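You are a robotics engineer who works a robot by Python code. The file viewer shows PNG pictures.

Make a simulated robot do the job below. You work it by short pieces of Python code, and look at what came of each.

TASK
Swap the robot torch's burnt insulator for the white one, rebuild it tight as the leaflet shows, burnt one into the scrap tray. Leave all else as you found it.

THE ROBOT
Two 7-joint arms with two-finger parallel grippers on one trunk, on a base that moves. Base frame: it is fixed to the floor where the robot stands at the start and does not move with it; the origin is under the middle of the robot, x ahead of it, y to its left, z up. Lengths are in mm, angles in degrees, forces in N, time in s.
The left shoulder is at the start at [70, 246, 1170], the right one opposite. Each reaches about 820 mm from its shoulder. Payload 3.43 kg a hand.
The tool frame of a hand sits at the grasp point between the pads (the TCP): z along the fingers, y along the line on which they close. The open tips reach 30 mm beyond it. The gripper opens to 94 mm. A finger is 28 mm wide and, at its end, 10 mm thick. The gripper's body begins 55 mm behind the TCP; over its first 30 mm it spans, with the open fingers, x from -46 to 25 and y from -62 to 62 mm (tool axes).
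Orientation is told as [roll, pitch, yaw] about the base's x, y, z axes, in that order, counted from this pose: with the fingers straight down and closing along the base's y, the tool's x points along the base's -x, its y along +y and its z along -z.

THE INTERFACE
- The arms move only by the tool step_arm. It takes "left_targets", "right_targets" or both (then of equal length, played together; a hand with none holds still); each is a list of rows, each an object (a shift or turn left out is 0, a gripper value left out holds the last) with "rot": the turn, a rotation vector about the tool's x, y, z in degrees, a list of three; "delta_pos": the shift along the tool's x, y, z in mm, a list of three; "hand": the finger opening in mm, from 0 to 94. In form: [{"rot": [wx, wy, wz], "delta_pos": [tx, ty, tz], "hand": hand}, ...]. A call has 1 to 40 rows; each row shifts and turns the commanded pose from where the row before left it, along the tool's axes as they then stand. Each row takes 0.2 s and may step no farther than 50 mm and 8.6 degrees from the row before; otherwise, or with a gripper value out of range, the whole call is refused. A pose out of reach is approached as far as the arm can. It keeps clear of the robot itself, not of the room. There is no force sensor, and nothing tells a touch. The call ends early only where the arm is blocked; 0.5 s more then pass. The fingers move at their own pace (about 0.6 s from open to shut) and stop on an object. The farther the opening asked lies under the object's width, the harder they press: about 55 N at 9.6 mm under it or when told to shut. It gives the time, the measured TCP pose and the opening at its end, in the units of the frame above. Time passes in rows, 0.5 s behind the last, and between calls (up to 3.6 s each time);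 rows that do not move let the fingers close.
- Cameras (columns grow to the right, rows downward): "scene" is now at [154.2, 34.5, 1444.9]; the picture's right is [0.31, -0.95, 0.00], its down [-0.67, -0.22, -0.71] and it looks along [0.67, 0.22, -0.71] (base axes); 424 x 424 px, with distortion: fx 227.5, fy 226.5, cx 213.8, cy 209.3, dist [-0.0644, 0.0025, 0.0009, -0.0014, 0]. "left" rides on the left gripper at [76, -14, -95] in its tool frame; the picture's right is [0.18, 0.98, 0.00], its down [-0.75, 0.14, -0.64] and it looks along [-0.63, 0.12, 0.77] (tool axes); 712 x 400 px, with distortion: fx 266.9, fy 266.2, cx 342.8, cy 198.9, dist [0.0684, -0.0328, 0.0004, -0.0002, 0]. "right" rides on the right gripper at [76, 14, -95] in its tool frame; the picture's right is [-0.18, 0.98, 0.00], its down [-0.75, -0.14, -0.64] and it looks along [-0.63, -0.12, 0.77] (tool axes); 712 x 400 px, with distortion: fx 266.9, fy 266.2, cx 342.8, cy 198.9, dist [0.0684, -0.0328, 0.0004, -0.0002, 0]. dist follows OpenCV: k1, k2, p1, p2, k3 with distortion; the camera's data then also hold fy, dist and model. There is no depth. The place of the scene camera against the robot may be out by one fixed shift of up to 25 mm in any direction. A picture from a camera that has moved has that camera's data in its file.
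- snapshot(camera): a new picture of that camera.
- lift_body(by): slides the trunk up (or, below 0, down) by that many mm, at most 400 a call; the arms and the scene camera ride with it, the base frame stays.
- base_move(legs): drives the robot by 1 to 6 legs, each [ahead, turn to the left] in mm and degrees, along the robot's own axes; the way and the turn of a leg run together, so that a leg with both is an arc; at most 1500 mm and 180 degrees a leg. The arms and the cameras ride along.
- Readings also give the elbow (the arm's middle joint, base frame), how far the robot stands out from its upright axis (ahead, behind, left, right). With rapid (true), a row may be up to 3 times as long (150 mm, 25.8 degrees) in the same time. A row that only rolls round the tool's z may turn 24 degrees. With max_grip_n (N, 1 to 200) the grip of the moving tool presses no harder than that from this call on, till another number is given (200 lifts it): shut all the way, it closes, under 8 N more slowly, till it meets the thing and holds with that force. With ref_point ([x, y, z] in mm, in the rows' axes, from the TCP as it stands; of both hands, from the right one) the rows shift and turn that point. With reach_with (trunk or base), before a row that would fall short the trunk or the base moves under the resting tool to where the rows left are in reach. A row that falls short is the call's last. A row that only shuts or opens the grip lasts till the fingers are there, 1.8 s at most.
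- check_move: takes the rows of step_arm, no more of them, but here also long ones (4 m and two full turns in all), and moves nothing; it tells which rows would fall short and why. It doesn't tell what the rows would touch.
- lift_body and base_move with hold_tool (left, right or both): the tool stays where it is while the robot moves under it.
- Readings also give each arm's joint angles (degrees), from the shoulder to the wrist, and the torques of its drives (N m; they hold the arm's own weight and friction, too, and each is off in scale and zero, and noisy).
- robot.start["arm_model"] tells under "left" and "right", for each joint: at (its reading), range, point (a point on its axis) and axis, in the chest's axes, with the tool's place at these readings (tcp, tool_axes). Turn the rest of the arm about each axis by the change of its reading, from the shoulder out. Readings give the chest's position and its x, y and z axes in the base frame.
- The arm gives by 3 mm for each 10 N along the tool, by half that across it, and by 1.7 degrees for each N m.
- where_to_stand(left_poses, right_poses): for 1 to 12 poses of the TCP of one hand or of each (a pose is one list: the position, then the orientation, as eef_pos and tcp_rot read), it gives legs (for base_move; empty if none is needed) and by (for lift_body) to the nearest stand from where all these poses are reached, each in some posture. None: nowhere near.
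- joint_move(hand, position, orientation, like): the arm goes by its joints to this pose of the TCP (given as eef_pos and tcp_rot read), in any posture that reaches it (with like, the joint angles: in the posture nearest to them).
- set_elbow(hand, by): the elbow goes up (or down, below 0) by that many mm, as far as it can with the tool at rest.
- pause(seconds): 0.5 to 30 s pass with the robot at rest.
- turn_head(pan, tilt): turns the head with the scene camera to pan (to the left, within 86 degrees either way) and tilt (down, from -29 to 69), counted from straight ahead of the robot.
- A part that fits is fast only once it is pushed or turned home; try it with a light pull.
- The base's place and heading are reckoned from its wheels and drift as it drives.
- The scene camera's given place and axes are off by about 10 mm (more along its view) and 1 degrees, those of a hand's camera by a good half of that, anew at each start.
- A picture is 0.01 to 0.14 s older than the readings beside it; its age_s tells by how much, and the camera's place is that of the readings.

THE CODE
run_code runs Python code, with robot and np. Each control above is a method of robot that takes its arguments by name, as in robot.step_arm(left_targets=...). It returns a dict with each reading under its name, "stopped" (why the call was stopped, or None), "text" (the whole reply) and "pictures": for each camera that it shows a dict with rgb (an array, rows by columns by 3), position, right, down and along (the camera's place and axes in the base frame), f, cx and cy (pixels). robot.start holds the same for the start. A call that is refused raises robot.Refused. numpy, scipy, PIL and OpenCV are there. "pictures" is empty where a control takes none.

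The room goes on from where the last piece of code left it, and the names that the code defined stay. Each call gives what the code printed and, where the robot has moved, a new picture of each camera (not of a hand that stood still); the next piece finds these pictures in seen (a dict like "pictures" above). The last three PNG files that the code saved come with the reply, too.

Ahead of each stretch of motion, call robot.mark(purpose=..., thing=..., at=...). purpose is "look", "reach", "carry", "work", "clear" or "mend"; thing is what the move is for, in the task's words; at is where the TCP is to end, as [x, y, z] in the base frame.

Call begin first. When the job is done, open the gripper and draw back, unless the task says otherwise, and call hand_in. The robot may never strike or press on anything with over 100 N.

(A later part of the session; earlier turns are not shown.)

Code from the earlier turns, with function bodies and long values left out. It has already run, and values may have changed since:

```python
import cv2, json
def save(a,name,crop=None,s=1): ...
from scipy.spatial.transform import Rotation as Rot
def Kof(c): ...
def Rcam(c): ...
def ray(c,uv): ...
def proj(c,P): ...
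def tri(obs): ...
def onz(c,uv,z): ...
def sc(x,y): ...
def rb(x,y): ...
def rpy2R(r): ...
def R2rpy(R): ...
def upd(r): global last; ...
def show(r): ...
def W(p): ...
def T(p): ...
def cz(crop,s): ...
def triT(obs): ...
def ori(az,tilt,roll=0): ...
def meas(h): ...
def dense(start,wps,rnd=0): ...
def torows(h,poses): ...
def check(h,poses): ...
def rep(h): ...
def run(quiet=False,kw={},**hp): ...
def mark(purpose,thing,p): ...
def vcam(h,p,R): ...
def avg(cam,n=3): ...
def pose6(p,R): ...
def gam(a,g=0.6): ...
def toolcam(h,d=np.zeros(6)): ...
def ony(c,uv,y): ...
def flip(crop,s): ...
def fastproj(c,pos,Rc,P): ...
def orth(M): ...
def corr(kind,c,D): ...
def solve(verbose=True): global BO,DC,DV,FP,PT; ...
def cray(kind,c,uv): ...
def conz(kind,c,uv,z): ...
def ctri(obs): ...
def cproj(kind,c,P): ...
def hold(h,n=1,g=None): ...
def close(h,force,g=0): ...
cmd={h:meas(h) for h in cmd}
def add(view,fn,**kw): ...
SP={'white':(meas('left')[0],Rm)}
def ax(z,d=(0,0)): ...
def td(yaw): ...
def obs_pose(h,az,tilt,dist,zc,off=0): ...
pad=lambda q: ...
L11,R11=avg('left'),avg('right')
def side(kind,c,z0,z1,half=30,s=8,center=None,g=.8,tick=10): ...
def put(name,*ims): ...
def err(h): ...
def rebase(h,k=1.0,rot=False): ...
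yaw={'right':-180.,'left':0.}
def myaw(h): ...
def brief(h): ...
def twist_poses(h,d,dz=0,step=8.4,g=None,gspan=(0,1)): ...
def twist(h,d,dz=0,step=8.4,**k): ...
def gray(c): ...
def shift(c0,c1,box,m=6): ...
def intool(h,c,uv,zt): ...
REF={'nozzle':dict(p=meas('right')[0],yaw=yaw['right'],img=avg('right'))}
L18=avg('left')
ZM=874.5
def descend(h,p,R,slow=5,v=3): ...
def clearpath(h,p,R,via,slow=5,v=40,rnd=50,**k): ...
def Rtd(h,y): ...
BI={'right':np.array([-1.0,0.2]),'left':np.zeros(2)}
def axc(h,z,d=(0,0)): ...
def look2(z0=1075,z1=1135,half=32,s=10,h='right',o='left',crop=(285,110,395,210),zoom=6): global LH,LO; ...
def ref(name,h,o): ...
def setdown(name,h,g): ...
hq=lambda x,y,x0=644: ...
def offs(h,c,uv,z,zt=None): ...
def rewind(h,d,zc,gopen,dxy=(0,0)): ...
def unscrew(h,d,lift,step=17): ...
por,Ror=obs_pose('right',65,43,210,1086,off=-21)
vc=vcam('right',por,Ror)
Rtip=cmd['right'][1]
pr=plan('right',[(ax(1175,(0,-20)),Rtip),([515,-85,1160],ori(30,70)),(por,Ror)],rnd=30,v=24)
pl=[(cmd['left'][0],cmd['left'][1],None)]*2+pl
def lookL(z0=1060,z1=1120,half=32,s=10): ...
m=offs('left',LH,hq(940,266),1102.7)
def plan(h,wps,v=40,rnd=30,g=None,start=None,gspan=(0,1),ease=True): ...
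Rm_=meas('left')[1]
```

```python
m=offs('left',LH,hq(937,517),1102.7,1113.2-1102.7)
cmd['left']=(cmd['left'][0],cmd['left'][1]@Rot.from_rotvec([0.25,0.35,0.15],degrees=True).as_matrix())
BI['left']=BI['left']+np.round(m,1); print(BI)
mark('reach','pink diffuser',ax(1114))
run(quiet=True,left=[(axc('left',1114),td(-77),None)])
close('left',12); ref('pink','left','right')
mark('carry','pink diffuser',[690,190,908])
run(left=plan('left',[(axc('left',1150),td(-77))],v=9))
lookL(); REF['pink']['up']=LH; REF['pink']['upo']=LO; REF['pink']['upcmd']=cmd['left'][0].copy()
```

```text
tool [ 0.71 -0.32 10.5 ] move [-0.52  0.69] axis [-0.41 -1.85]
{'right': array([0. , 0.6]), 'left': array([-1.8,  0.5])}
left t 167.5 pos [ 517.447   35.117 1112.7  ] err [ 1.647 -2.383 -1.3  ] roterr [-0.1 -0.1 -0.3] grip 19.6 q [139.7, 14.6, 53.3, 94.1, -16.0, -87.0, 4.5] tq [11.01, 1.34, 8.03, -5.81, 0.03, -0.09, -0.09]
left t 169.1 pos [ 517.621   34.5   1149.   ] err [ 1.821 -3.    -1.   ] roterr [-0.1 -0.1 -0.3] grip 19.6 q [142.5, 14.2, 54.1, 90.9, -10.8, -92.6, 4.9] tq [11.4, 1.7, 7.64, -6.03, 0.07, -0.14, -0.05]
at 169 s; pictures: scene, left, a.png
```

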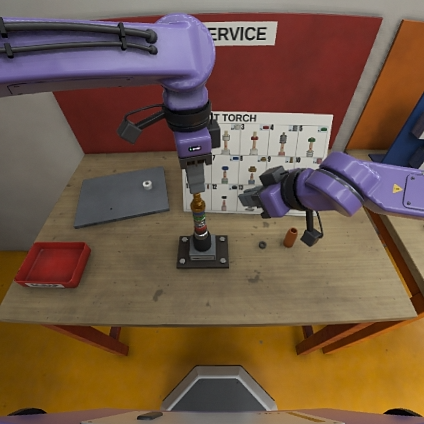

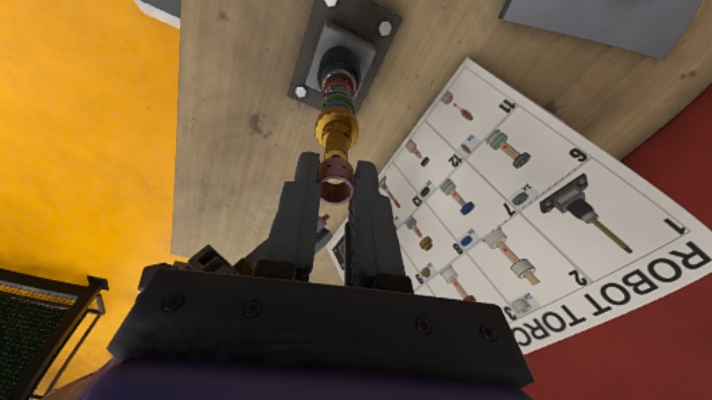

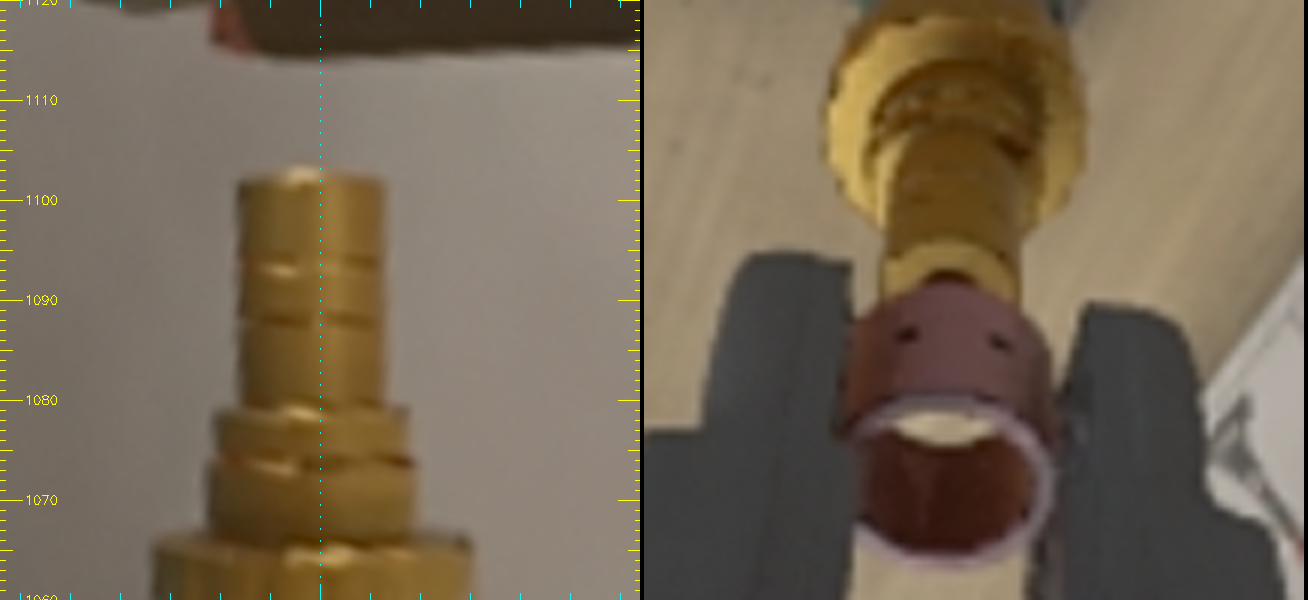

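```python
eM=np.array([-0.226,0.974,0]);nM=np.array([0.974,0.226,0]);FRm=np.array([669,153,0.])
def slot(i,z,inw=30): return FRm+inw*nM+(27+40*i)*eM+[0,0,z]
def tomat(name,i,below,g,label,R=None,over=0.6):
    "below: part's underside below the commanded TCP"
    R=td(-77) if R is None else R; p=slot(i,ZM+below-over); z=cmd['left'][0][2]
    mark('carry',label,p)
    run(left=clearpath('left',p,R,[(ax(z+5)+(p-ax(0))*[.35,.35,0],R),(p+[0,0,90],R)]))
    yaw['left']=-77
    mark('clear',label,p+[0,0,60]); setdown(name,'left',g)
    put('b.png',*[cv2.resize(gam(c['rgb'],.7)[120:220,285:395],None,fx=4,fy=4,interpolation=cv2.INTER_CUBIC) for c in (REF[name]['up'],SP[name]['img'],SP[name]['img_open'])])
tomat('pink',0,34.3,35,'pink diffuser')
```

```text
left t 172.0 pos [694.884 183.789 908.4  ] err [ 2.766 -2.289  0.2  ] roterr [-0.  -0.1 -0.3] grip 19.6 q [102.5, 15.3, 46.1, 54.0, -31.5, -78.7, -28.1] tq [15.61, -0.11, 6.78, -3.58, -0.05, -0.06, -0.1]
pink set [694.884 183.789 908.4  ] open [694.519 183.183 907.3  ] cmd [692.118 186.078 908.2  ]
at 173 s; pictures: scene, left, b.png
```

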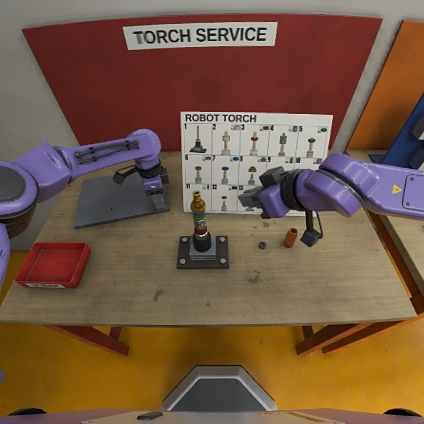

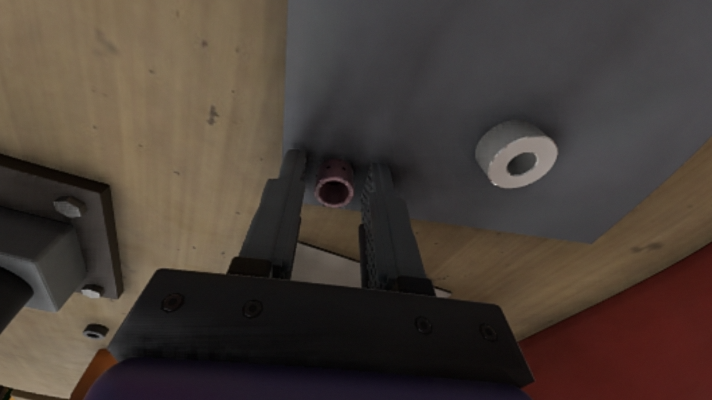

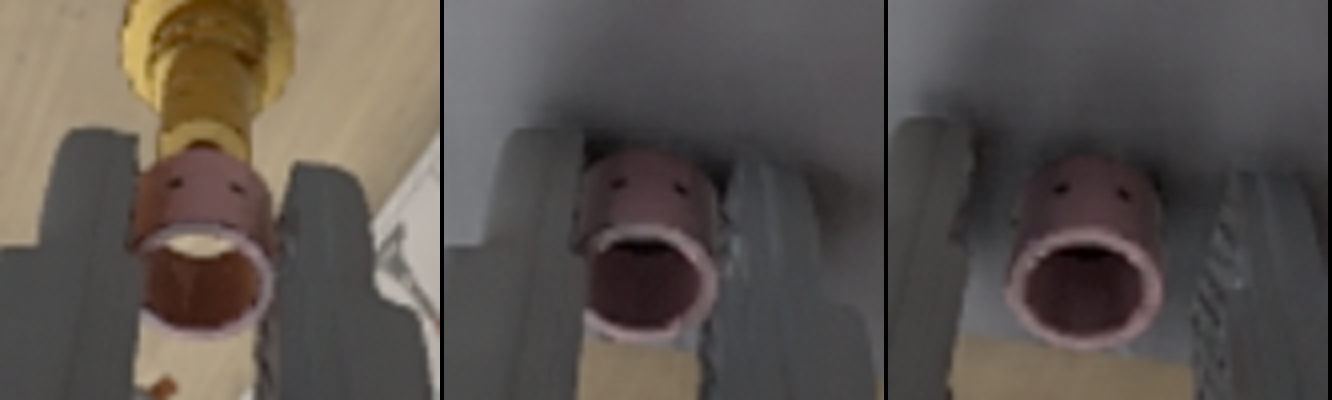

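```python
mark('reach','tip holder',ax(1114))
p=cmd['left'][0]
run(left=plan('left',[(p+[0,0,70],td(-77)),([610,120,1130],td(-150)),(axc('left',1165,(20,20)),td(-220)),(axc('left',1150),td(-240))],rnd=40,v=46,g=28,gspan=(.3,1))); yaw['left']=-240
lookL()
```

```text
left t 177.9 pos [ 517.556   36.916 1149.4  ] err [ 1.756 -0.584 -0.6  ] roterr [ 0.402  0.499 -0.402] grip 28.7 q [115.0, 23.6, 87.9, 91.2, -26.4, -119.8, -130.2] tq [12.0, 0.95, 11.87, -2.54, -0.01, -0.05, -0.13]
at 178 s; pictures: scene, left, a.png
```

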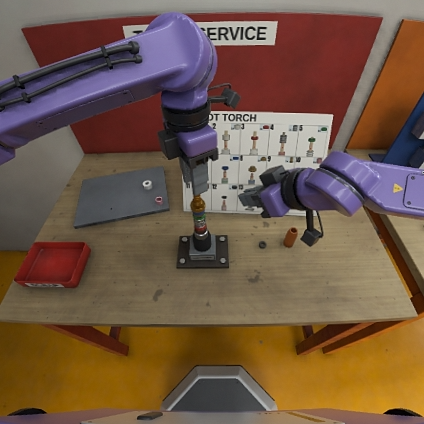

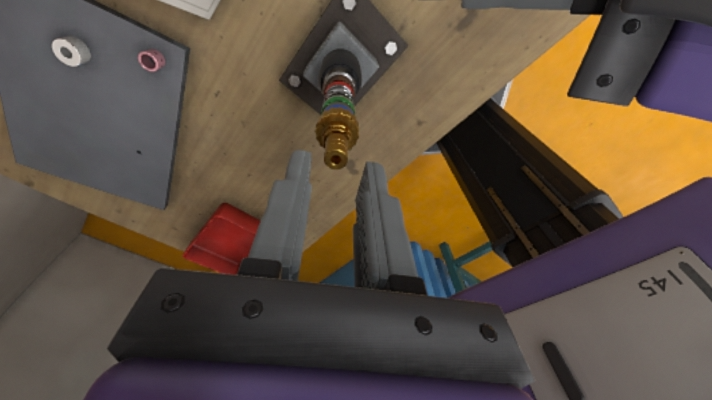

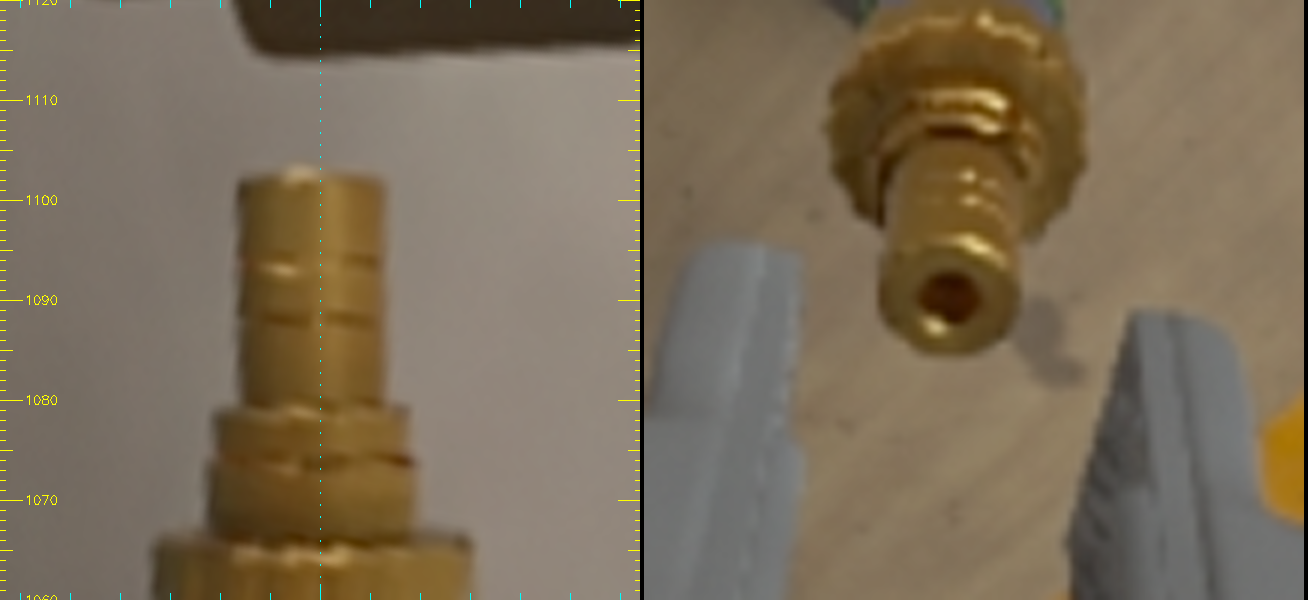

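```python
m=offs('left',LH,hq(949,296),1102.7,1149.2-1102.7)
cmd['left']=(cmd['left'][0],cmd['left'][1]@Rot.from_rotvec([0.25,0.3,-0.3],degrees=True).as_matrix())
BI['left']=BI['left']+np.round(m,1); print(BI)
run(left=plan('left',[(axc('left',1114),td(-240))],v=15))
lookL()
```

```text
tool [ 1.23 -0.1  46.5 ] move [ 1.19 -1.19] axis [ 1.15 -1.28]
{'right': array([0. , 0.6]), 'left': array([-0.6, -0.7])}
left t 179.3 pos [ 519.126   35.493 1113.2  ] err [ 2.126 -0.807 -0.8  ] roterr [-0.1  0.1  0.1] grip 28.7 q [110.3, 24.3, 88.1, 93.6, -31.8, -116.8, -131.0] tq [12.32, 0.7, 11.6, -2.12, -0.07, 0.01, -0.08]
at 179 s; pictures: scene, left, a.png
```

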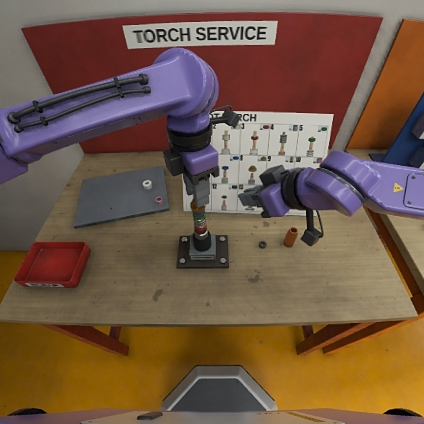

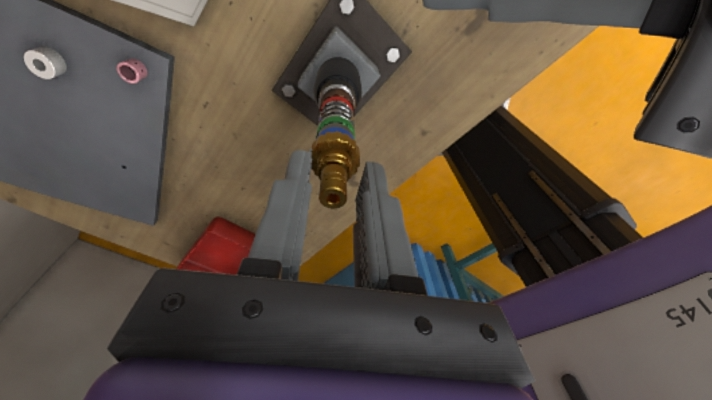

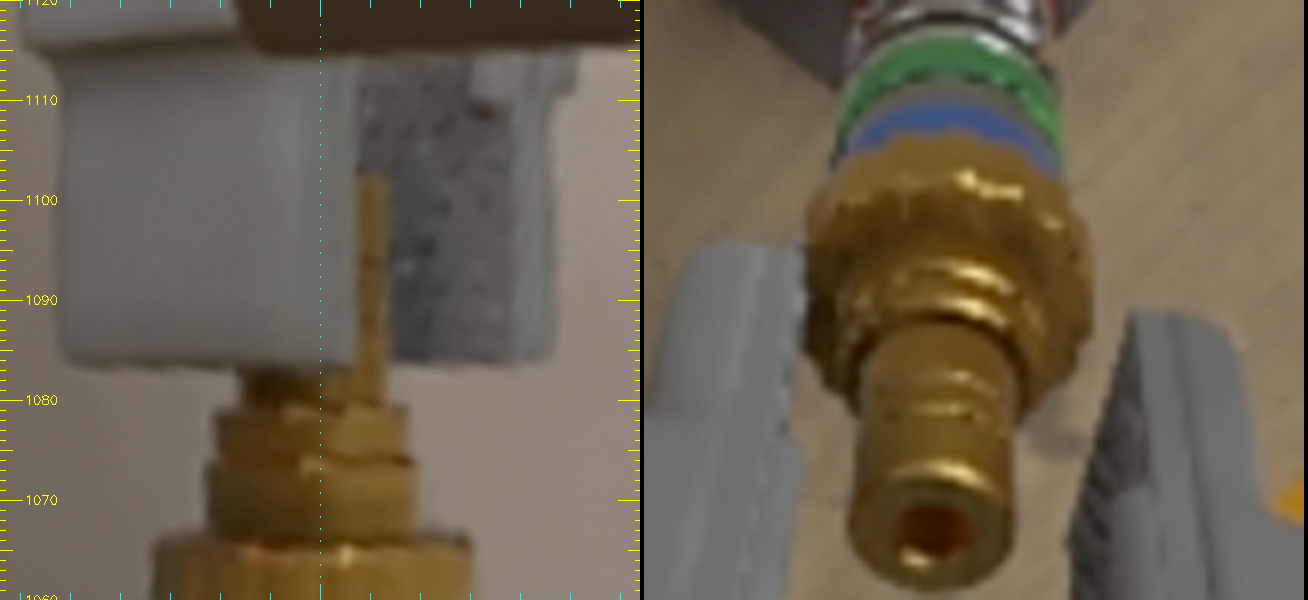

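```python
m=offs('left',LH,hq(932,529),1102.7,1113.4-1102.7)
BI['left']=BI['left']+np.round(m*.8,1); print(BI)
mark('work','tip holder',ax(1118))
run(quiet=True,left=[(axc('left',1114),td(-240),None)])
close('left',50); ref('holder0','left','right')
twist('left',1.2,0)
unscrew('left',140,2.5,step=12); hold_turn=141
lookL()
```

```text
tool [-0.9  -0.51 10.7 ] move [-0.02  1.01] axis [ 1.51 -0.5 ]
{'right': array([0. , 0.6]), 'left': array([-0.6,  0.1])}
left t 180.2 pos [ 518.006   36.183 1113.6  ] err [ 1.006 -0.917 -0.4  ] roterr [-0.1  0.1  0.1] grip 13.7 q [110.2, 24.4, 88.0, 93.7, -31.9, -116.8, -131.1] tq [12.53, -0.42, 11.57, -2.65, -0.01, -0.02, -0.04]
l yaw -239.6 (lag -0.80) z 1113.6 (dz -0.4) xy-AX [ 0.41 -0.82] grip 13.7 J7 -131 tq7 0.16 tq1 13.5
l yaw -98.9 (lag -0.10) z 1114.8 (dz -1.7) xy-AX [ 0.62 -0.58] grip 13.7 J7 -16 tq7 0.06 tq1 14.5
at 184 s; pictures: scene, left, a.png
```

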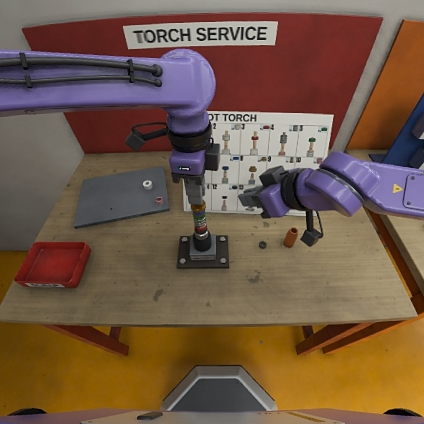

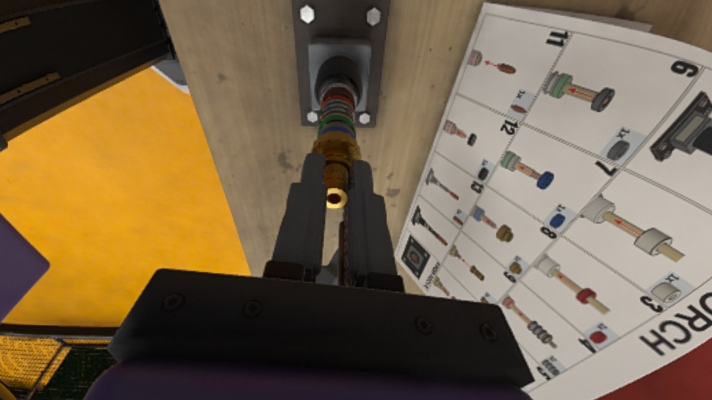

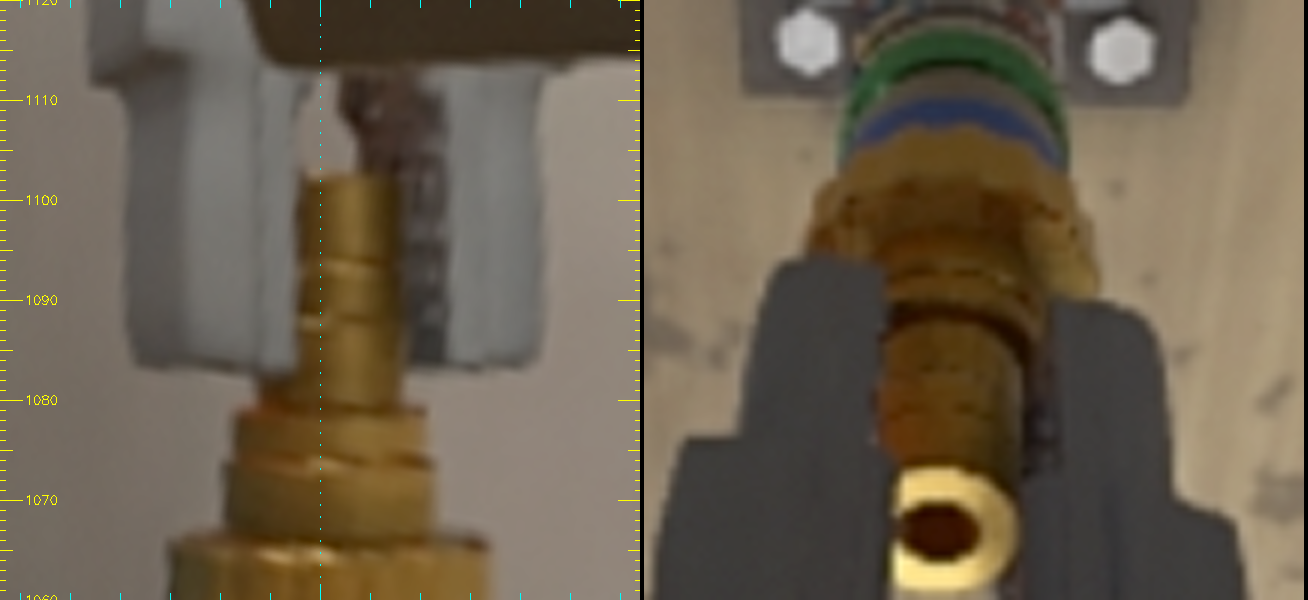

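```python
unscrew('left',172,1.0); hold_turn+=172
lookL(1040,1110)
```

```text
l yaw 73.1 (lag -0.10) z 1113.6 (dz -3.9) xy-AX [ 0.89 -0.7 ] grip 13.7 J7 124 tq7 0.04 tq1 13.9
at 187 s; pictures: scene, left, a.png
```

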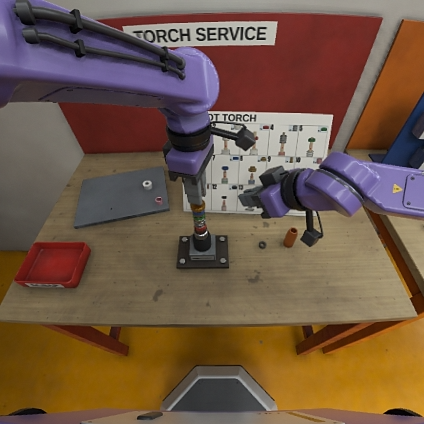

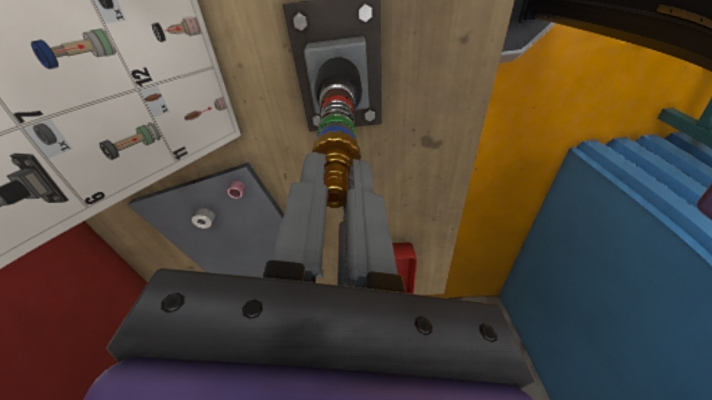

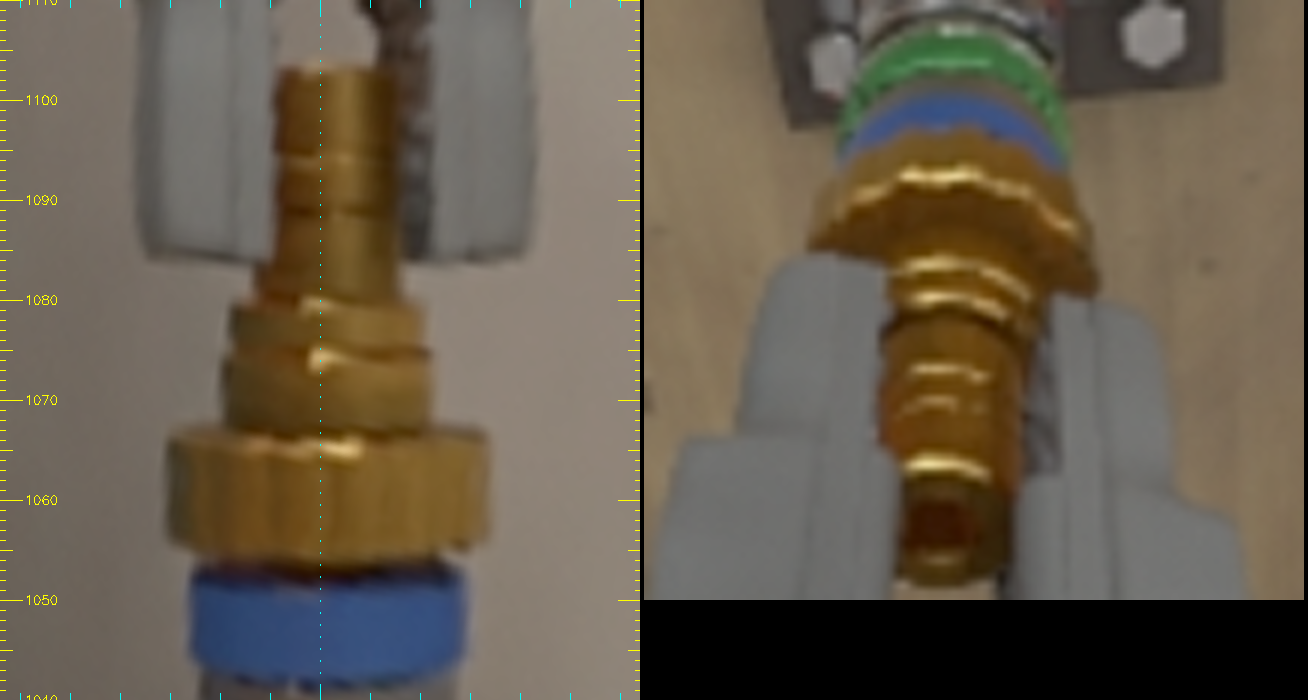

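```python
c0=REF['pink']['upo']; c1=LO
print(shift(c0,c1,(420,10,480,110)))
def raw(c,box,z=9,g=.8): return cv2.resize(gam(c['rgb'],g)[box[1]:box[3],box[0]:box[2]][::-1,::-1],None,fx=z,fy=z,interpolation=cv2.INTER_CUBIC)
put('a.png',raw(c0,(435,115,500,225)),raw(c1,(435,115,500,225)))
put('b.png',side('left',L11,1035,1075,22,12),side('left',L18,1035,1075,22,12),side('right',c0,1035,1075,22,12))
```

```text
(0.25, 0.5, 0.97)
at 187 s; pictures: a.png, b.png
```

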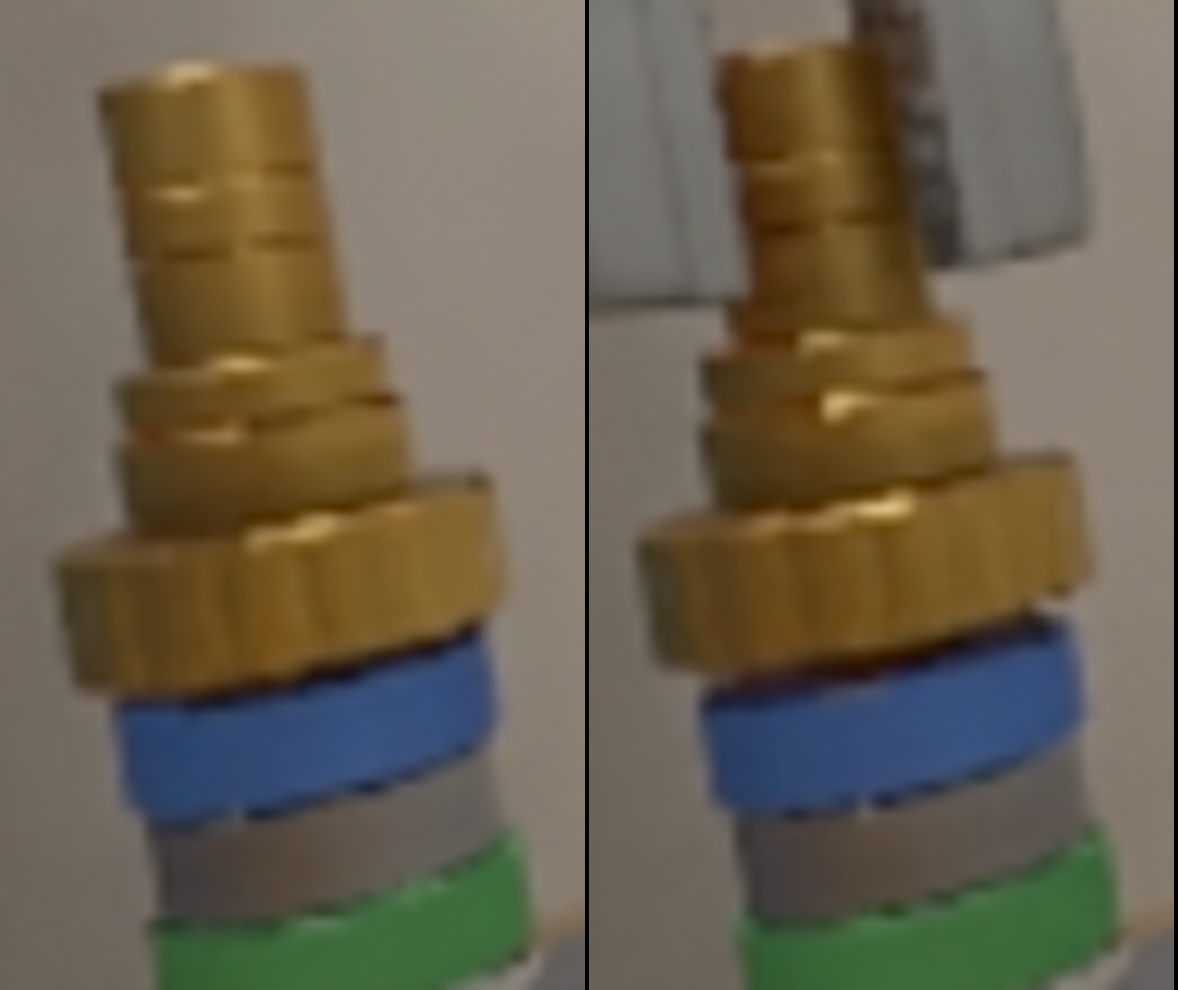

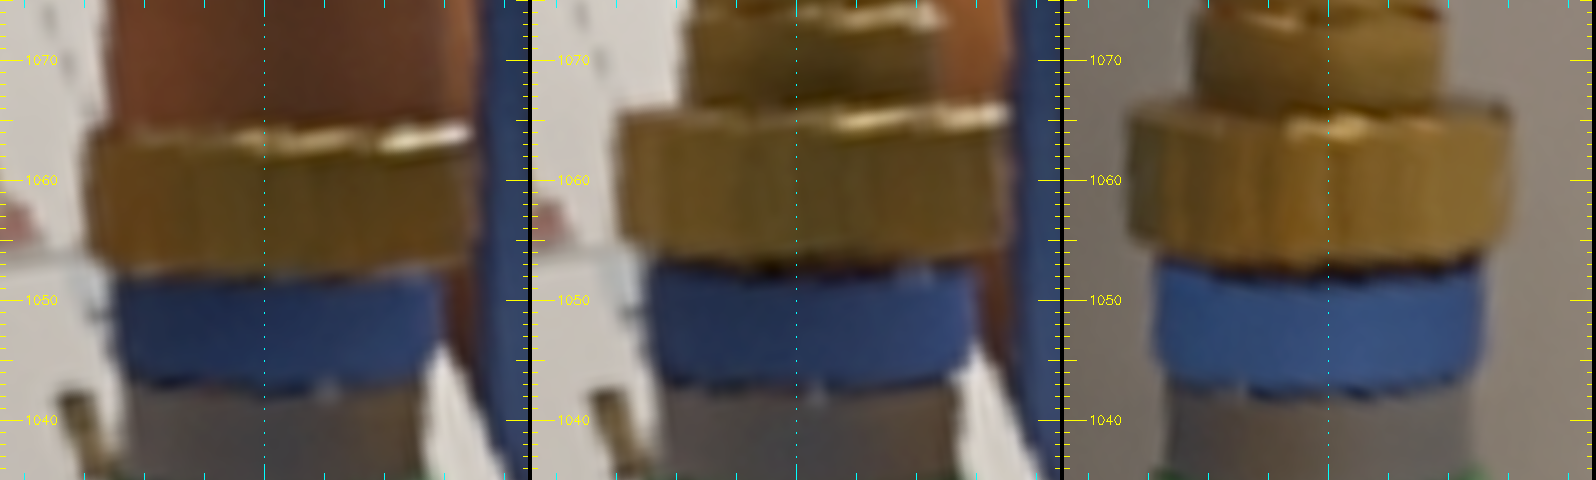

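```python
def stroke_off(h,zc,d=313,lift=3.2,gopen=24,force=50):
    rewind(h,-d,zc,gopen)
    run(quiet=True,kw=dict(max_grip_n=force),**{h:hold(h,1,0)}); brief(h)
    unscrew(h,d,lift)
mark('work','tip holder',ax(1119))
stroke_off('left',1115.2); hold_turn+=313
lookL(1040,1115)
```

```text
l yaw -240.4 (lag -0.60) z 1115.0 (dz -0.2) xy-AX [ 0.57 -1.97] grip 23.8 J7 -125 tq7 -0.10 tq1 12.4
l yaw -239.9 (lag -0.10) z 1114.7 (dz -0.5) xy-AX [ 1.11 -1.98] grip 13.9 J7 -125 tq7 0.04 tq1 13.1
l yaw 72.7 (lag -0.50) z 1116.2 (dz -2.2) xy-AX [ 0.46 -0.95] grip 13.9 J7 124 tq7 0.11 tq1 12.6
at 197 s; pictures: scene, a.png
```

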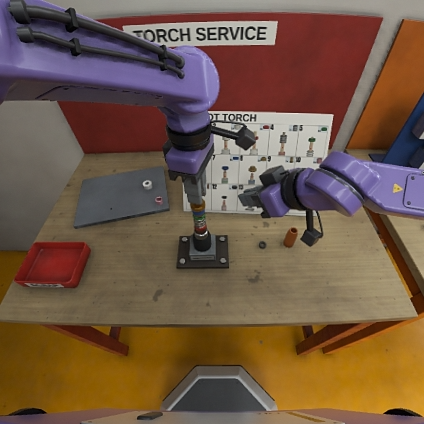

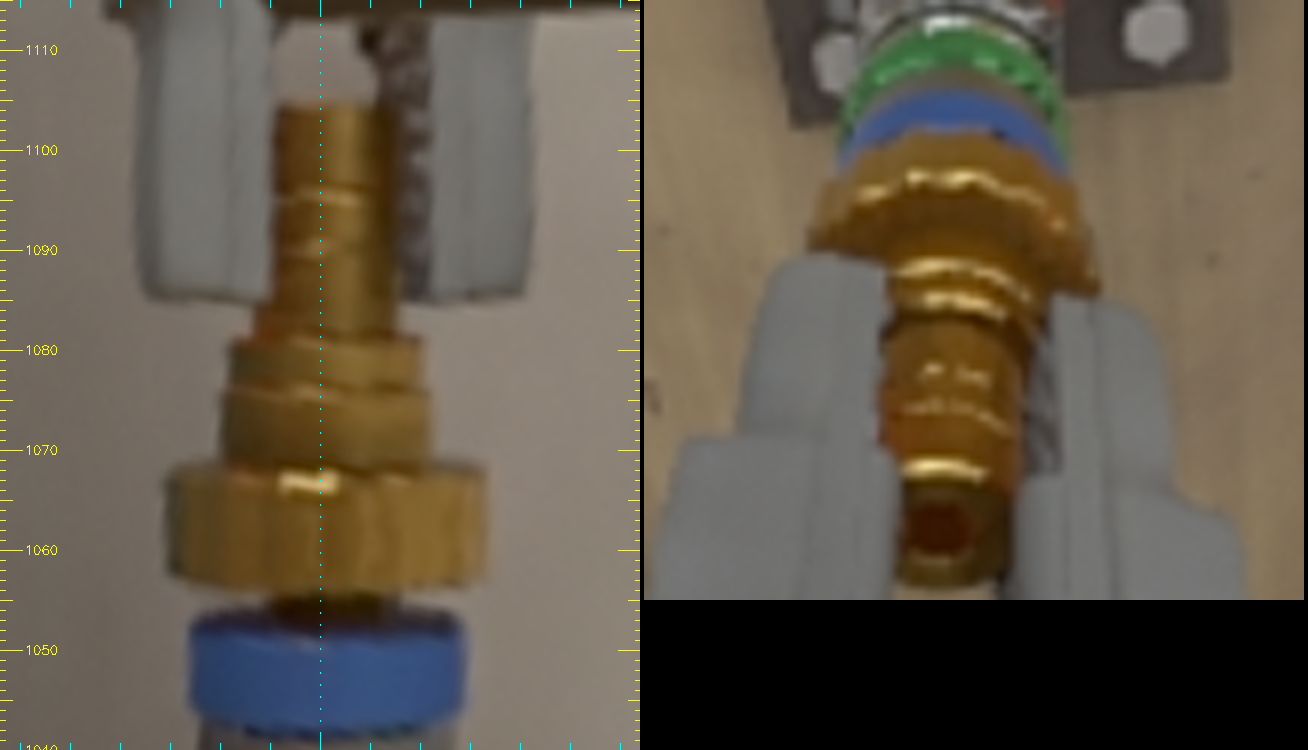

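```python
stroke_off('left',1116.5,lift=3.6); hold_turn+=313
lookL(1040,1115)
```

```text
l yaw -240.1 (lag -0.30) z 1117.5 (dz 1.0) xy-AX [0.16 0.15] grip 24.1 J7 -123 tq7 -0.08 tq1 12.5
l yaw -240.1 (lag -0.30) z 1117.5 (dz 1.0) xy-AX [-0.14 -0.04] grip 14.4 J7 -123 tq7 -0.03 tq1 13.2
l yaw 72.5 (lag -0.70) z 1117.7 (dz -2.4) xy-AX [-0.   -0.75] grip 14.4 J7 124 tq7 0.17 tq1 12.4
at 207 s; pictures: scene, a.png
```

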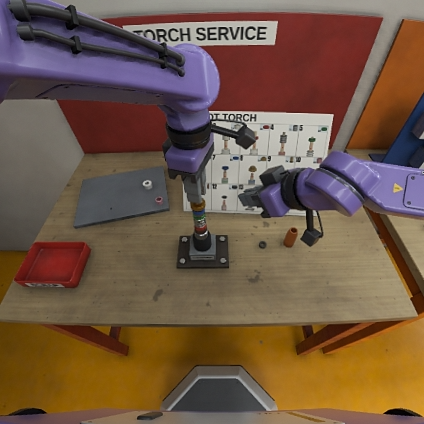

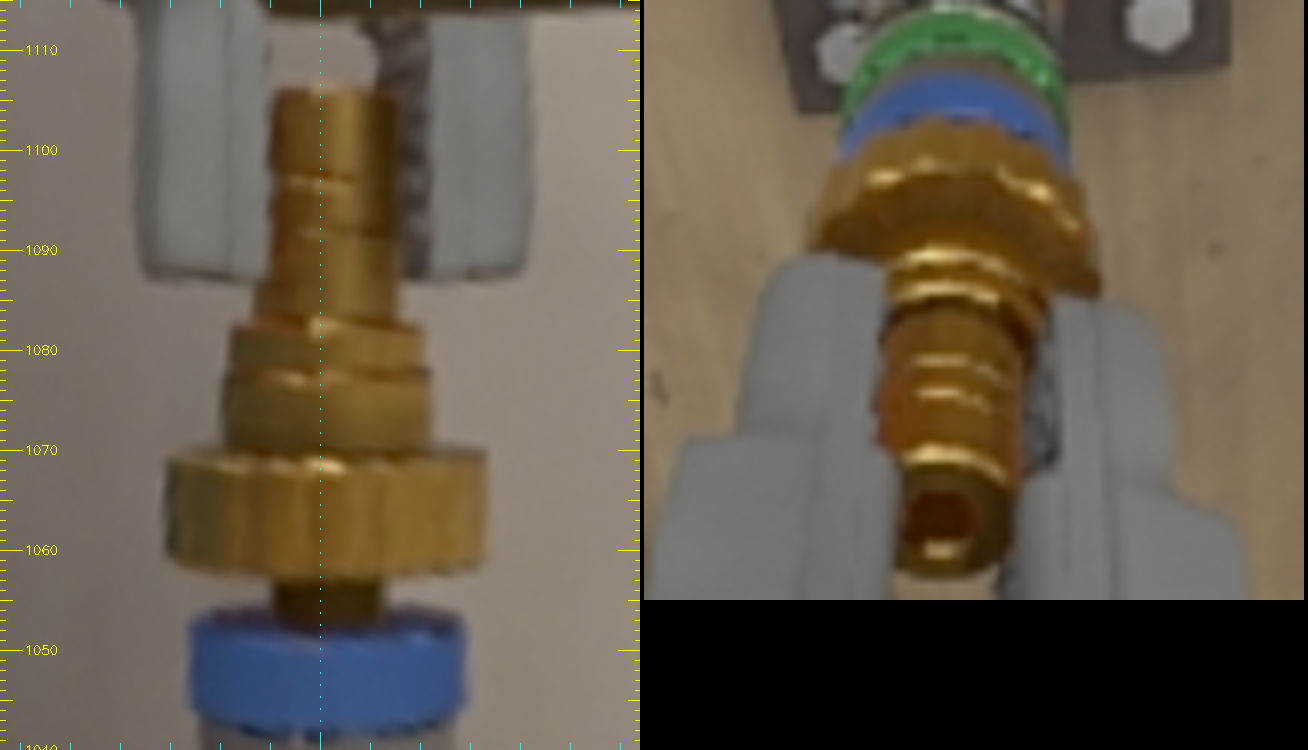

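```python
rewind('left',-313,1117.6,24)
run(quiet=True,kw=dict(max_grip_n=50),left=hold('left',1,0)); brief('left'); ref('holder','left','right')
unscrew('left',160,3.4); hold_turn+=160
lookL(1040,1115); print(hold_turn)
```

```text
l yaw -240.2 (lag -0.40) z 1118.8 (dz 1.2) xy-AX [ 0.53 -1.3 ] grip 23.9 J7 -123 tq7 -0.08 tq1 12.4
l yaw -240.3 (lag -0.50) z 1118.8 (dz 1.2) xy-AX [ 0.7  -1.16] grip 13.9 J7 -123 tq7 -0.07 tq1 12.6
l yaw -80.5 (lag -0.70) z 1115.9 (dz -5.1) xy-AX [-0.21 -1.75] grip 13.9 J7 6 tq7 0.13 tq1 14.7
1099
at 214 s; pictures: scene, left, a.png
```

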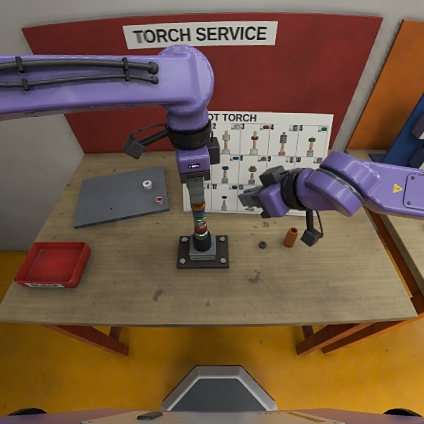

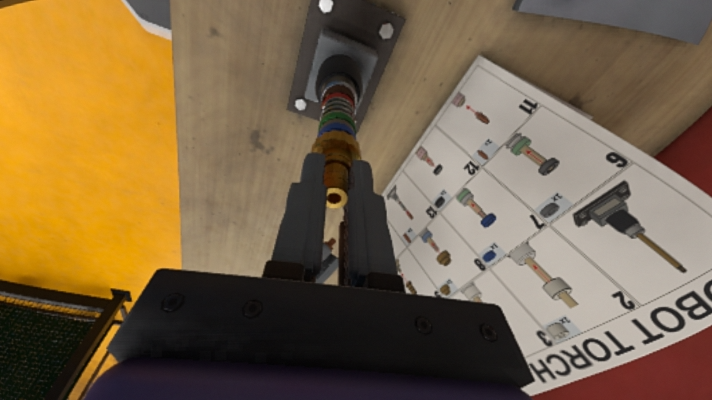

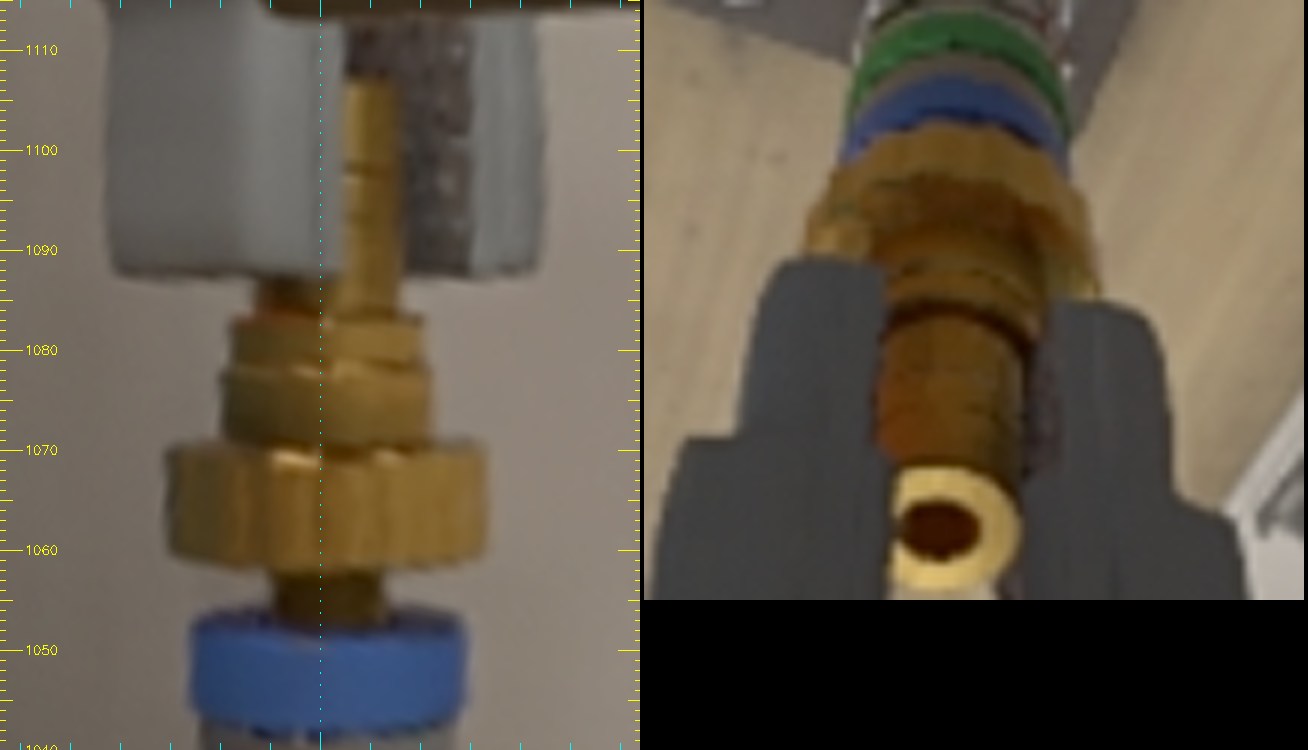

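```python
unscrew('left',153,0.5); hold_turn+=153
lookL(1040,1115); print(hold_turn)
```

```text
l yaw 72.2 (lag -1.00) z 1120.2 (dz -1.3) xy-AX [ 0.78 -0.43] grip 14.0 J7 124 tq7 0.17 tq1 10.8
1252
at 217 s; pictures: scene, left, a.png
```

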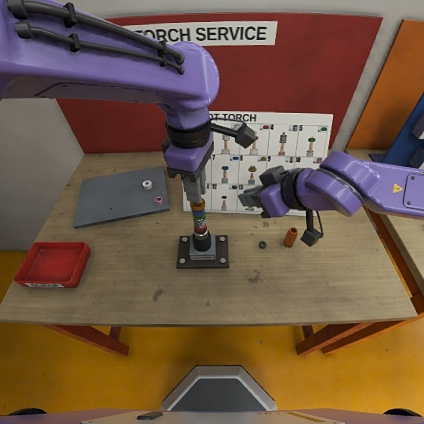

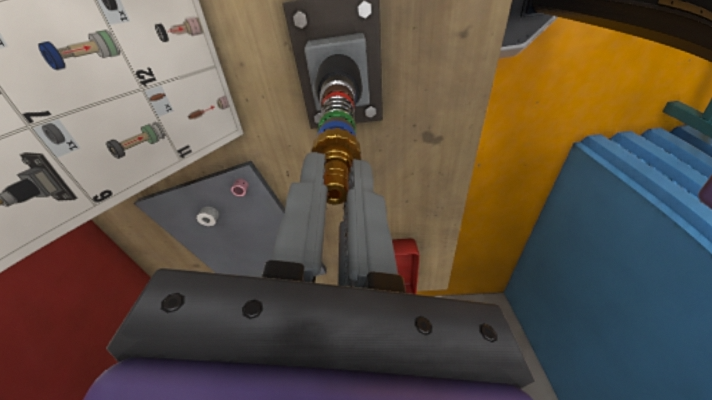

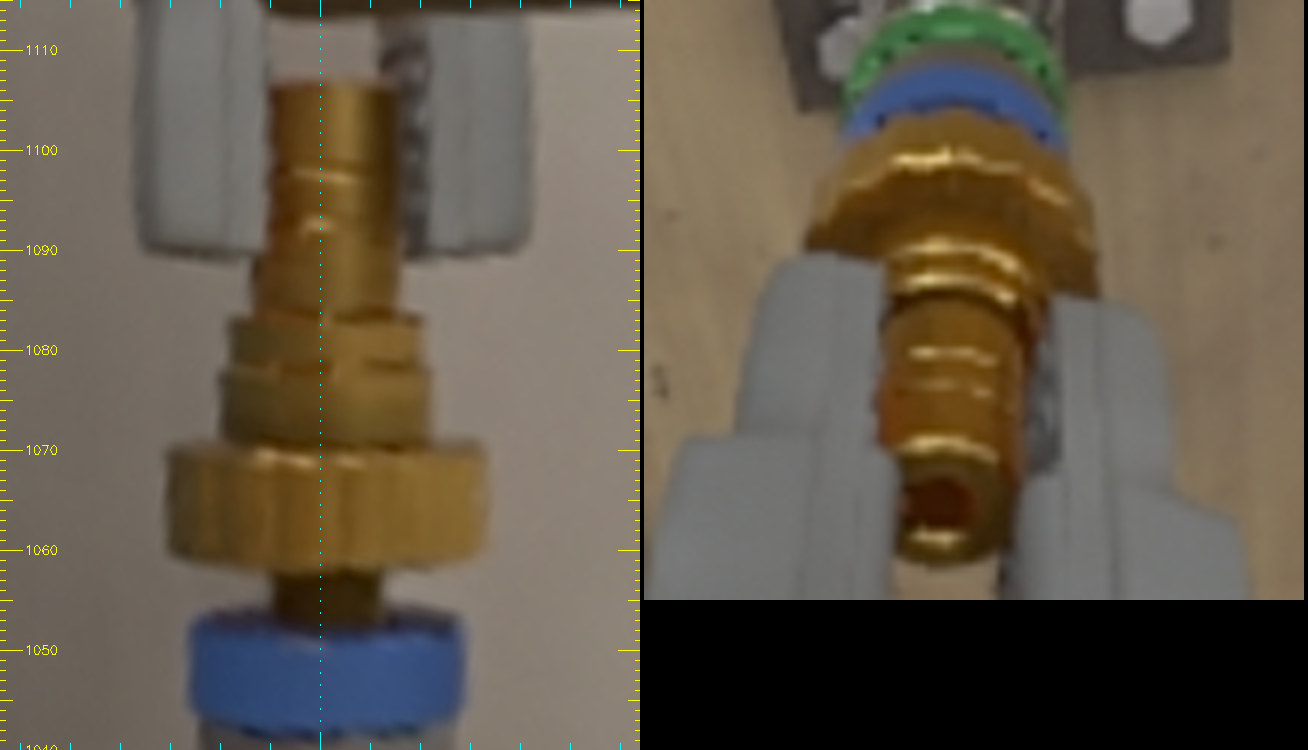

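```python
before=LO
mark('mend','knurled nut jammed under the tip holder',ax(1092))
R_=cmd['left'][1]
run(quiet=True,left=[(axc('left',1120),R_,None),(axc('left',1120),R_,46)]+plan('left',[(axc('left',1092),R_)],v=12,start=(axc('left',1120),R_)))
brief('left'); lookL(1040,1115)
```

```text
l yaw 72.9 (lag -0.30) z 1092.3 (dz 0.3) xy-AX [ 0.02 -0.44] grip 46.3 J7 122 tq7 -0.10 tq1 9.8
at 218 s; pictures: scene, left, a.png
```

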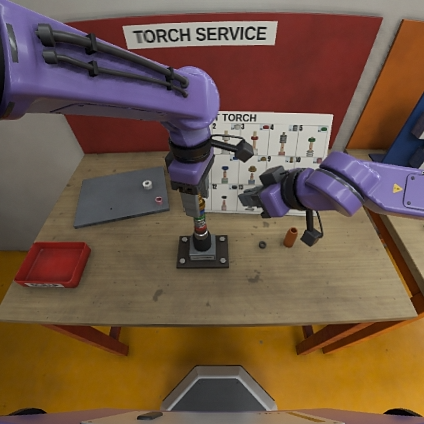

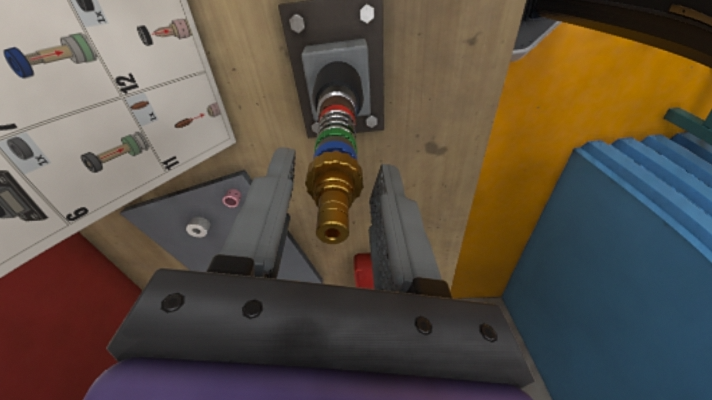

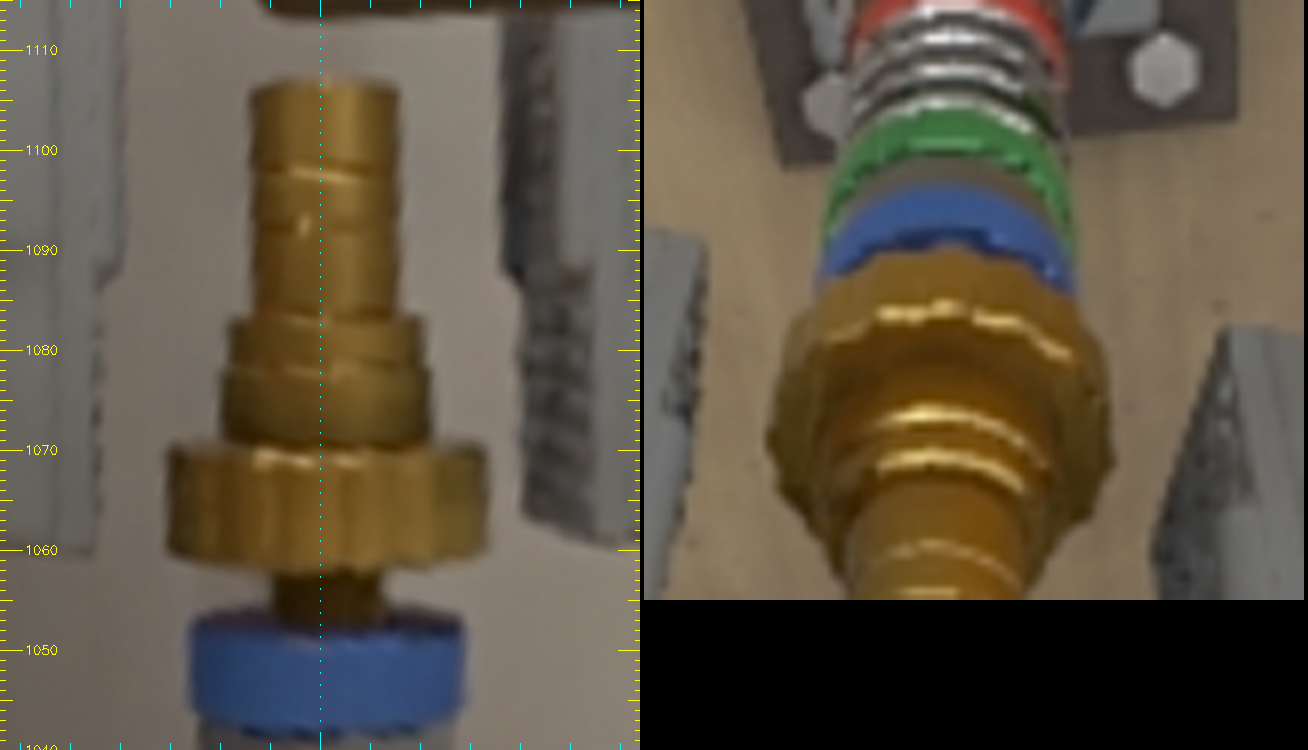

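```python
before=LO
run(quiet=True,kw=dict(max_grip_n=40),left=hold('left',1,0)); brief('left')
twist('left',-12,0,step=4)
twist('left',-120,-0.8,step=8.4)
lookL(1040,1115)
put('b.png',raw(before,(435,115,500,235),8),raw(LO,(435,115,500,235),8))
```

```text
l yaw 73.1 (lag -0.10) z 1091.9 (dz -0.1) xy-AX [ 0.22 -0.74] grip 29.2 J7 122 tq7 -0.14 tq1 10.1
l yaw 61.5 (lag 0.30) z 1091.8 (dz -0.2) xy-AX [ 0.05 -0.88] grip 30.3 J7 113 tq7 -0.44 tq1 9.8
l yaw -59.3 (lag -0.50) z 1090.4 (dz -0.8) xy-AX [ 0.23 -2.26] grip 29.6 J7 22 tq7 0.09 tq1 11.8
at 225 s; pictures: scene, left, a.png, b.png
```

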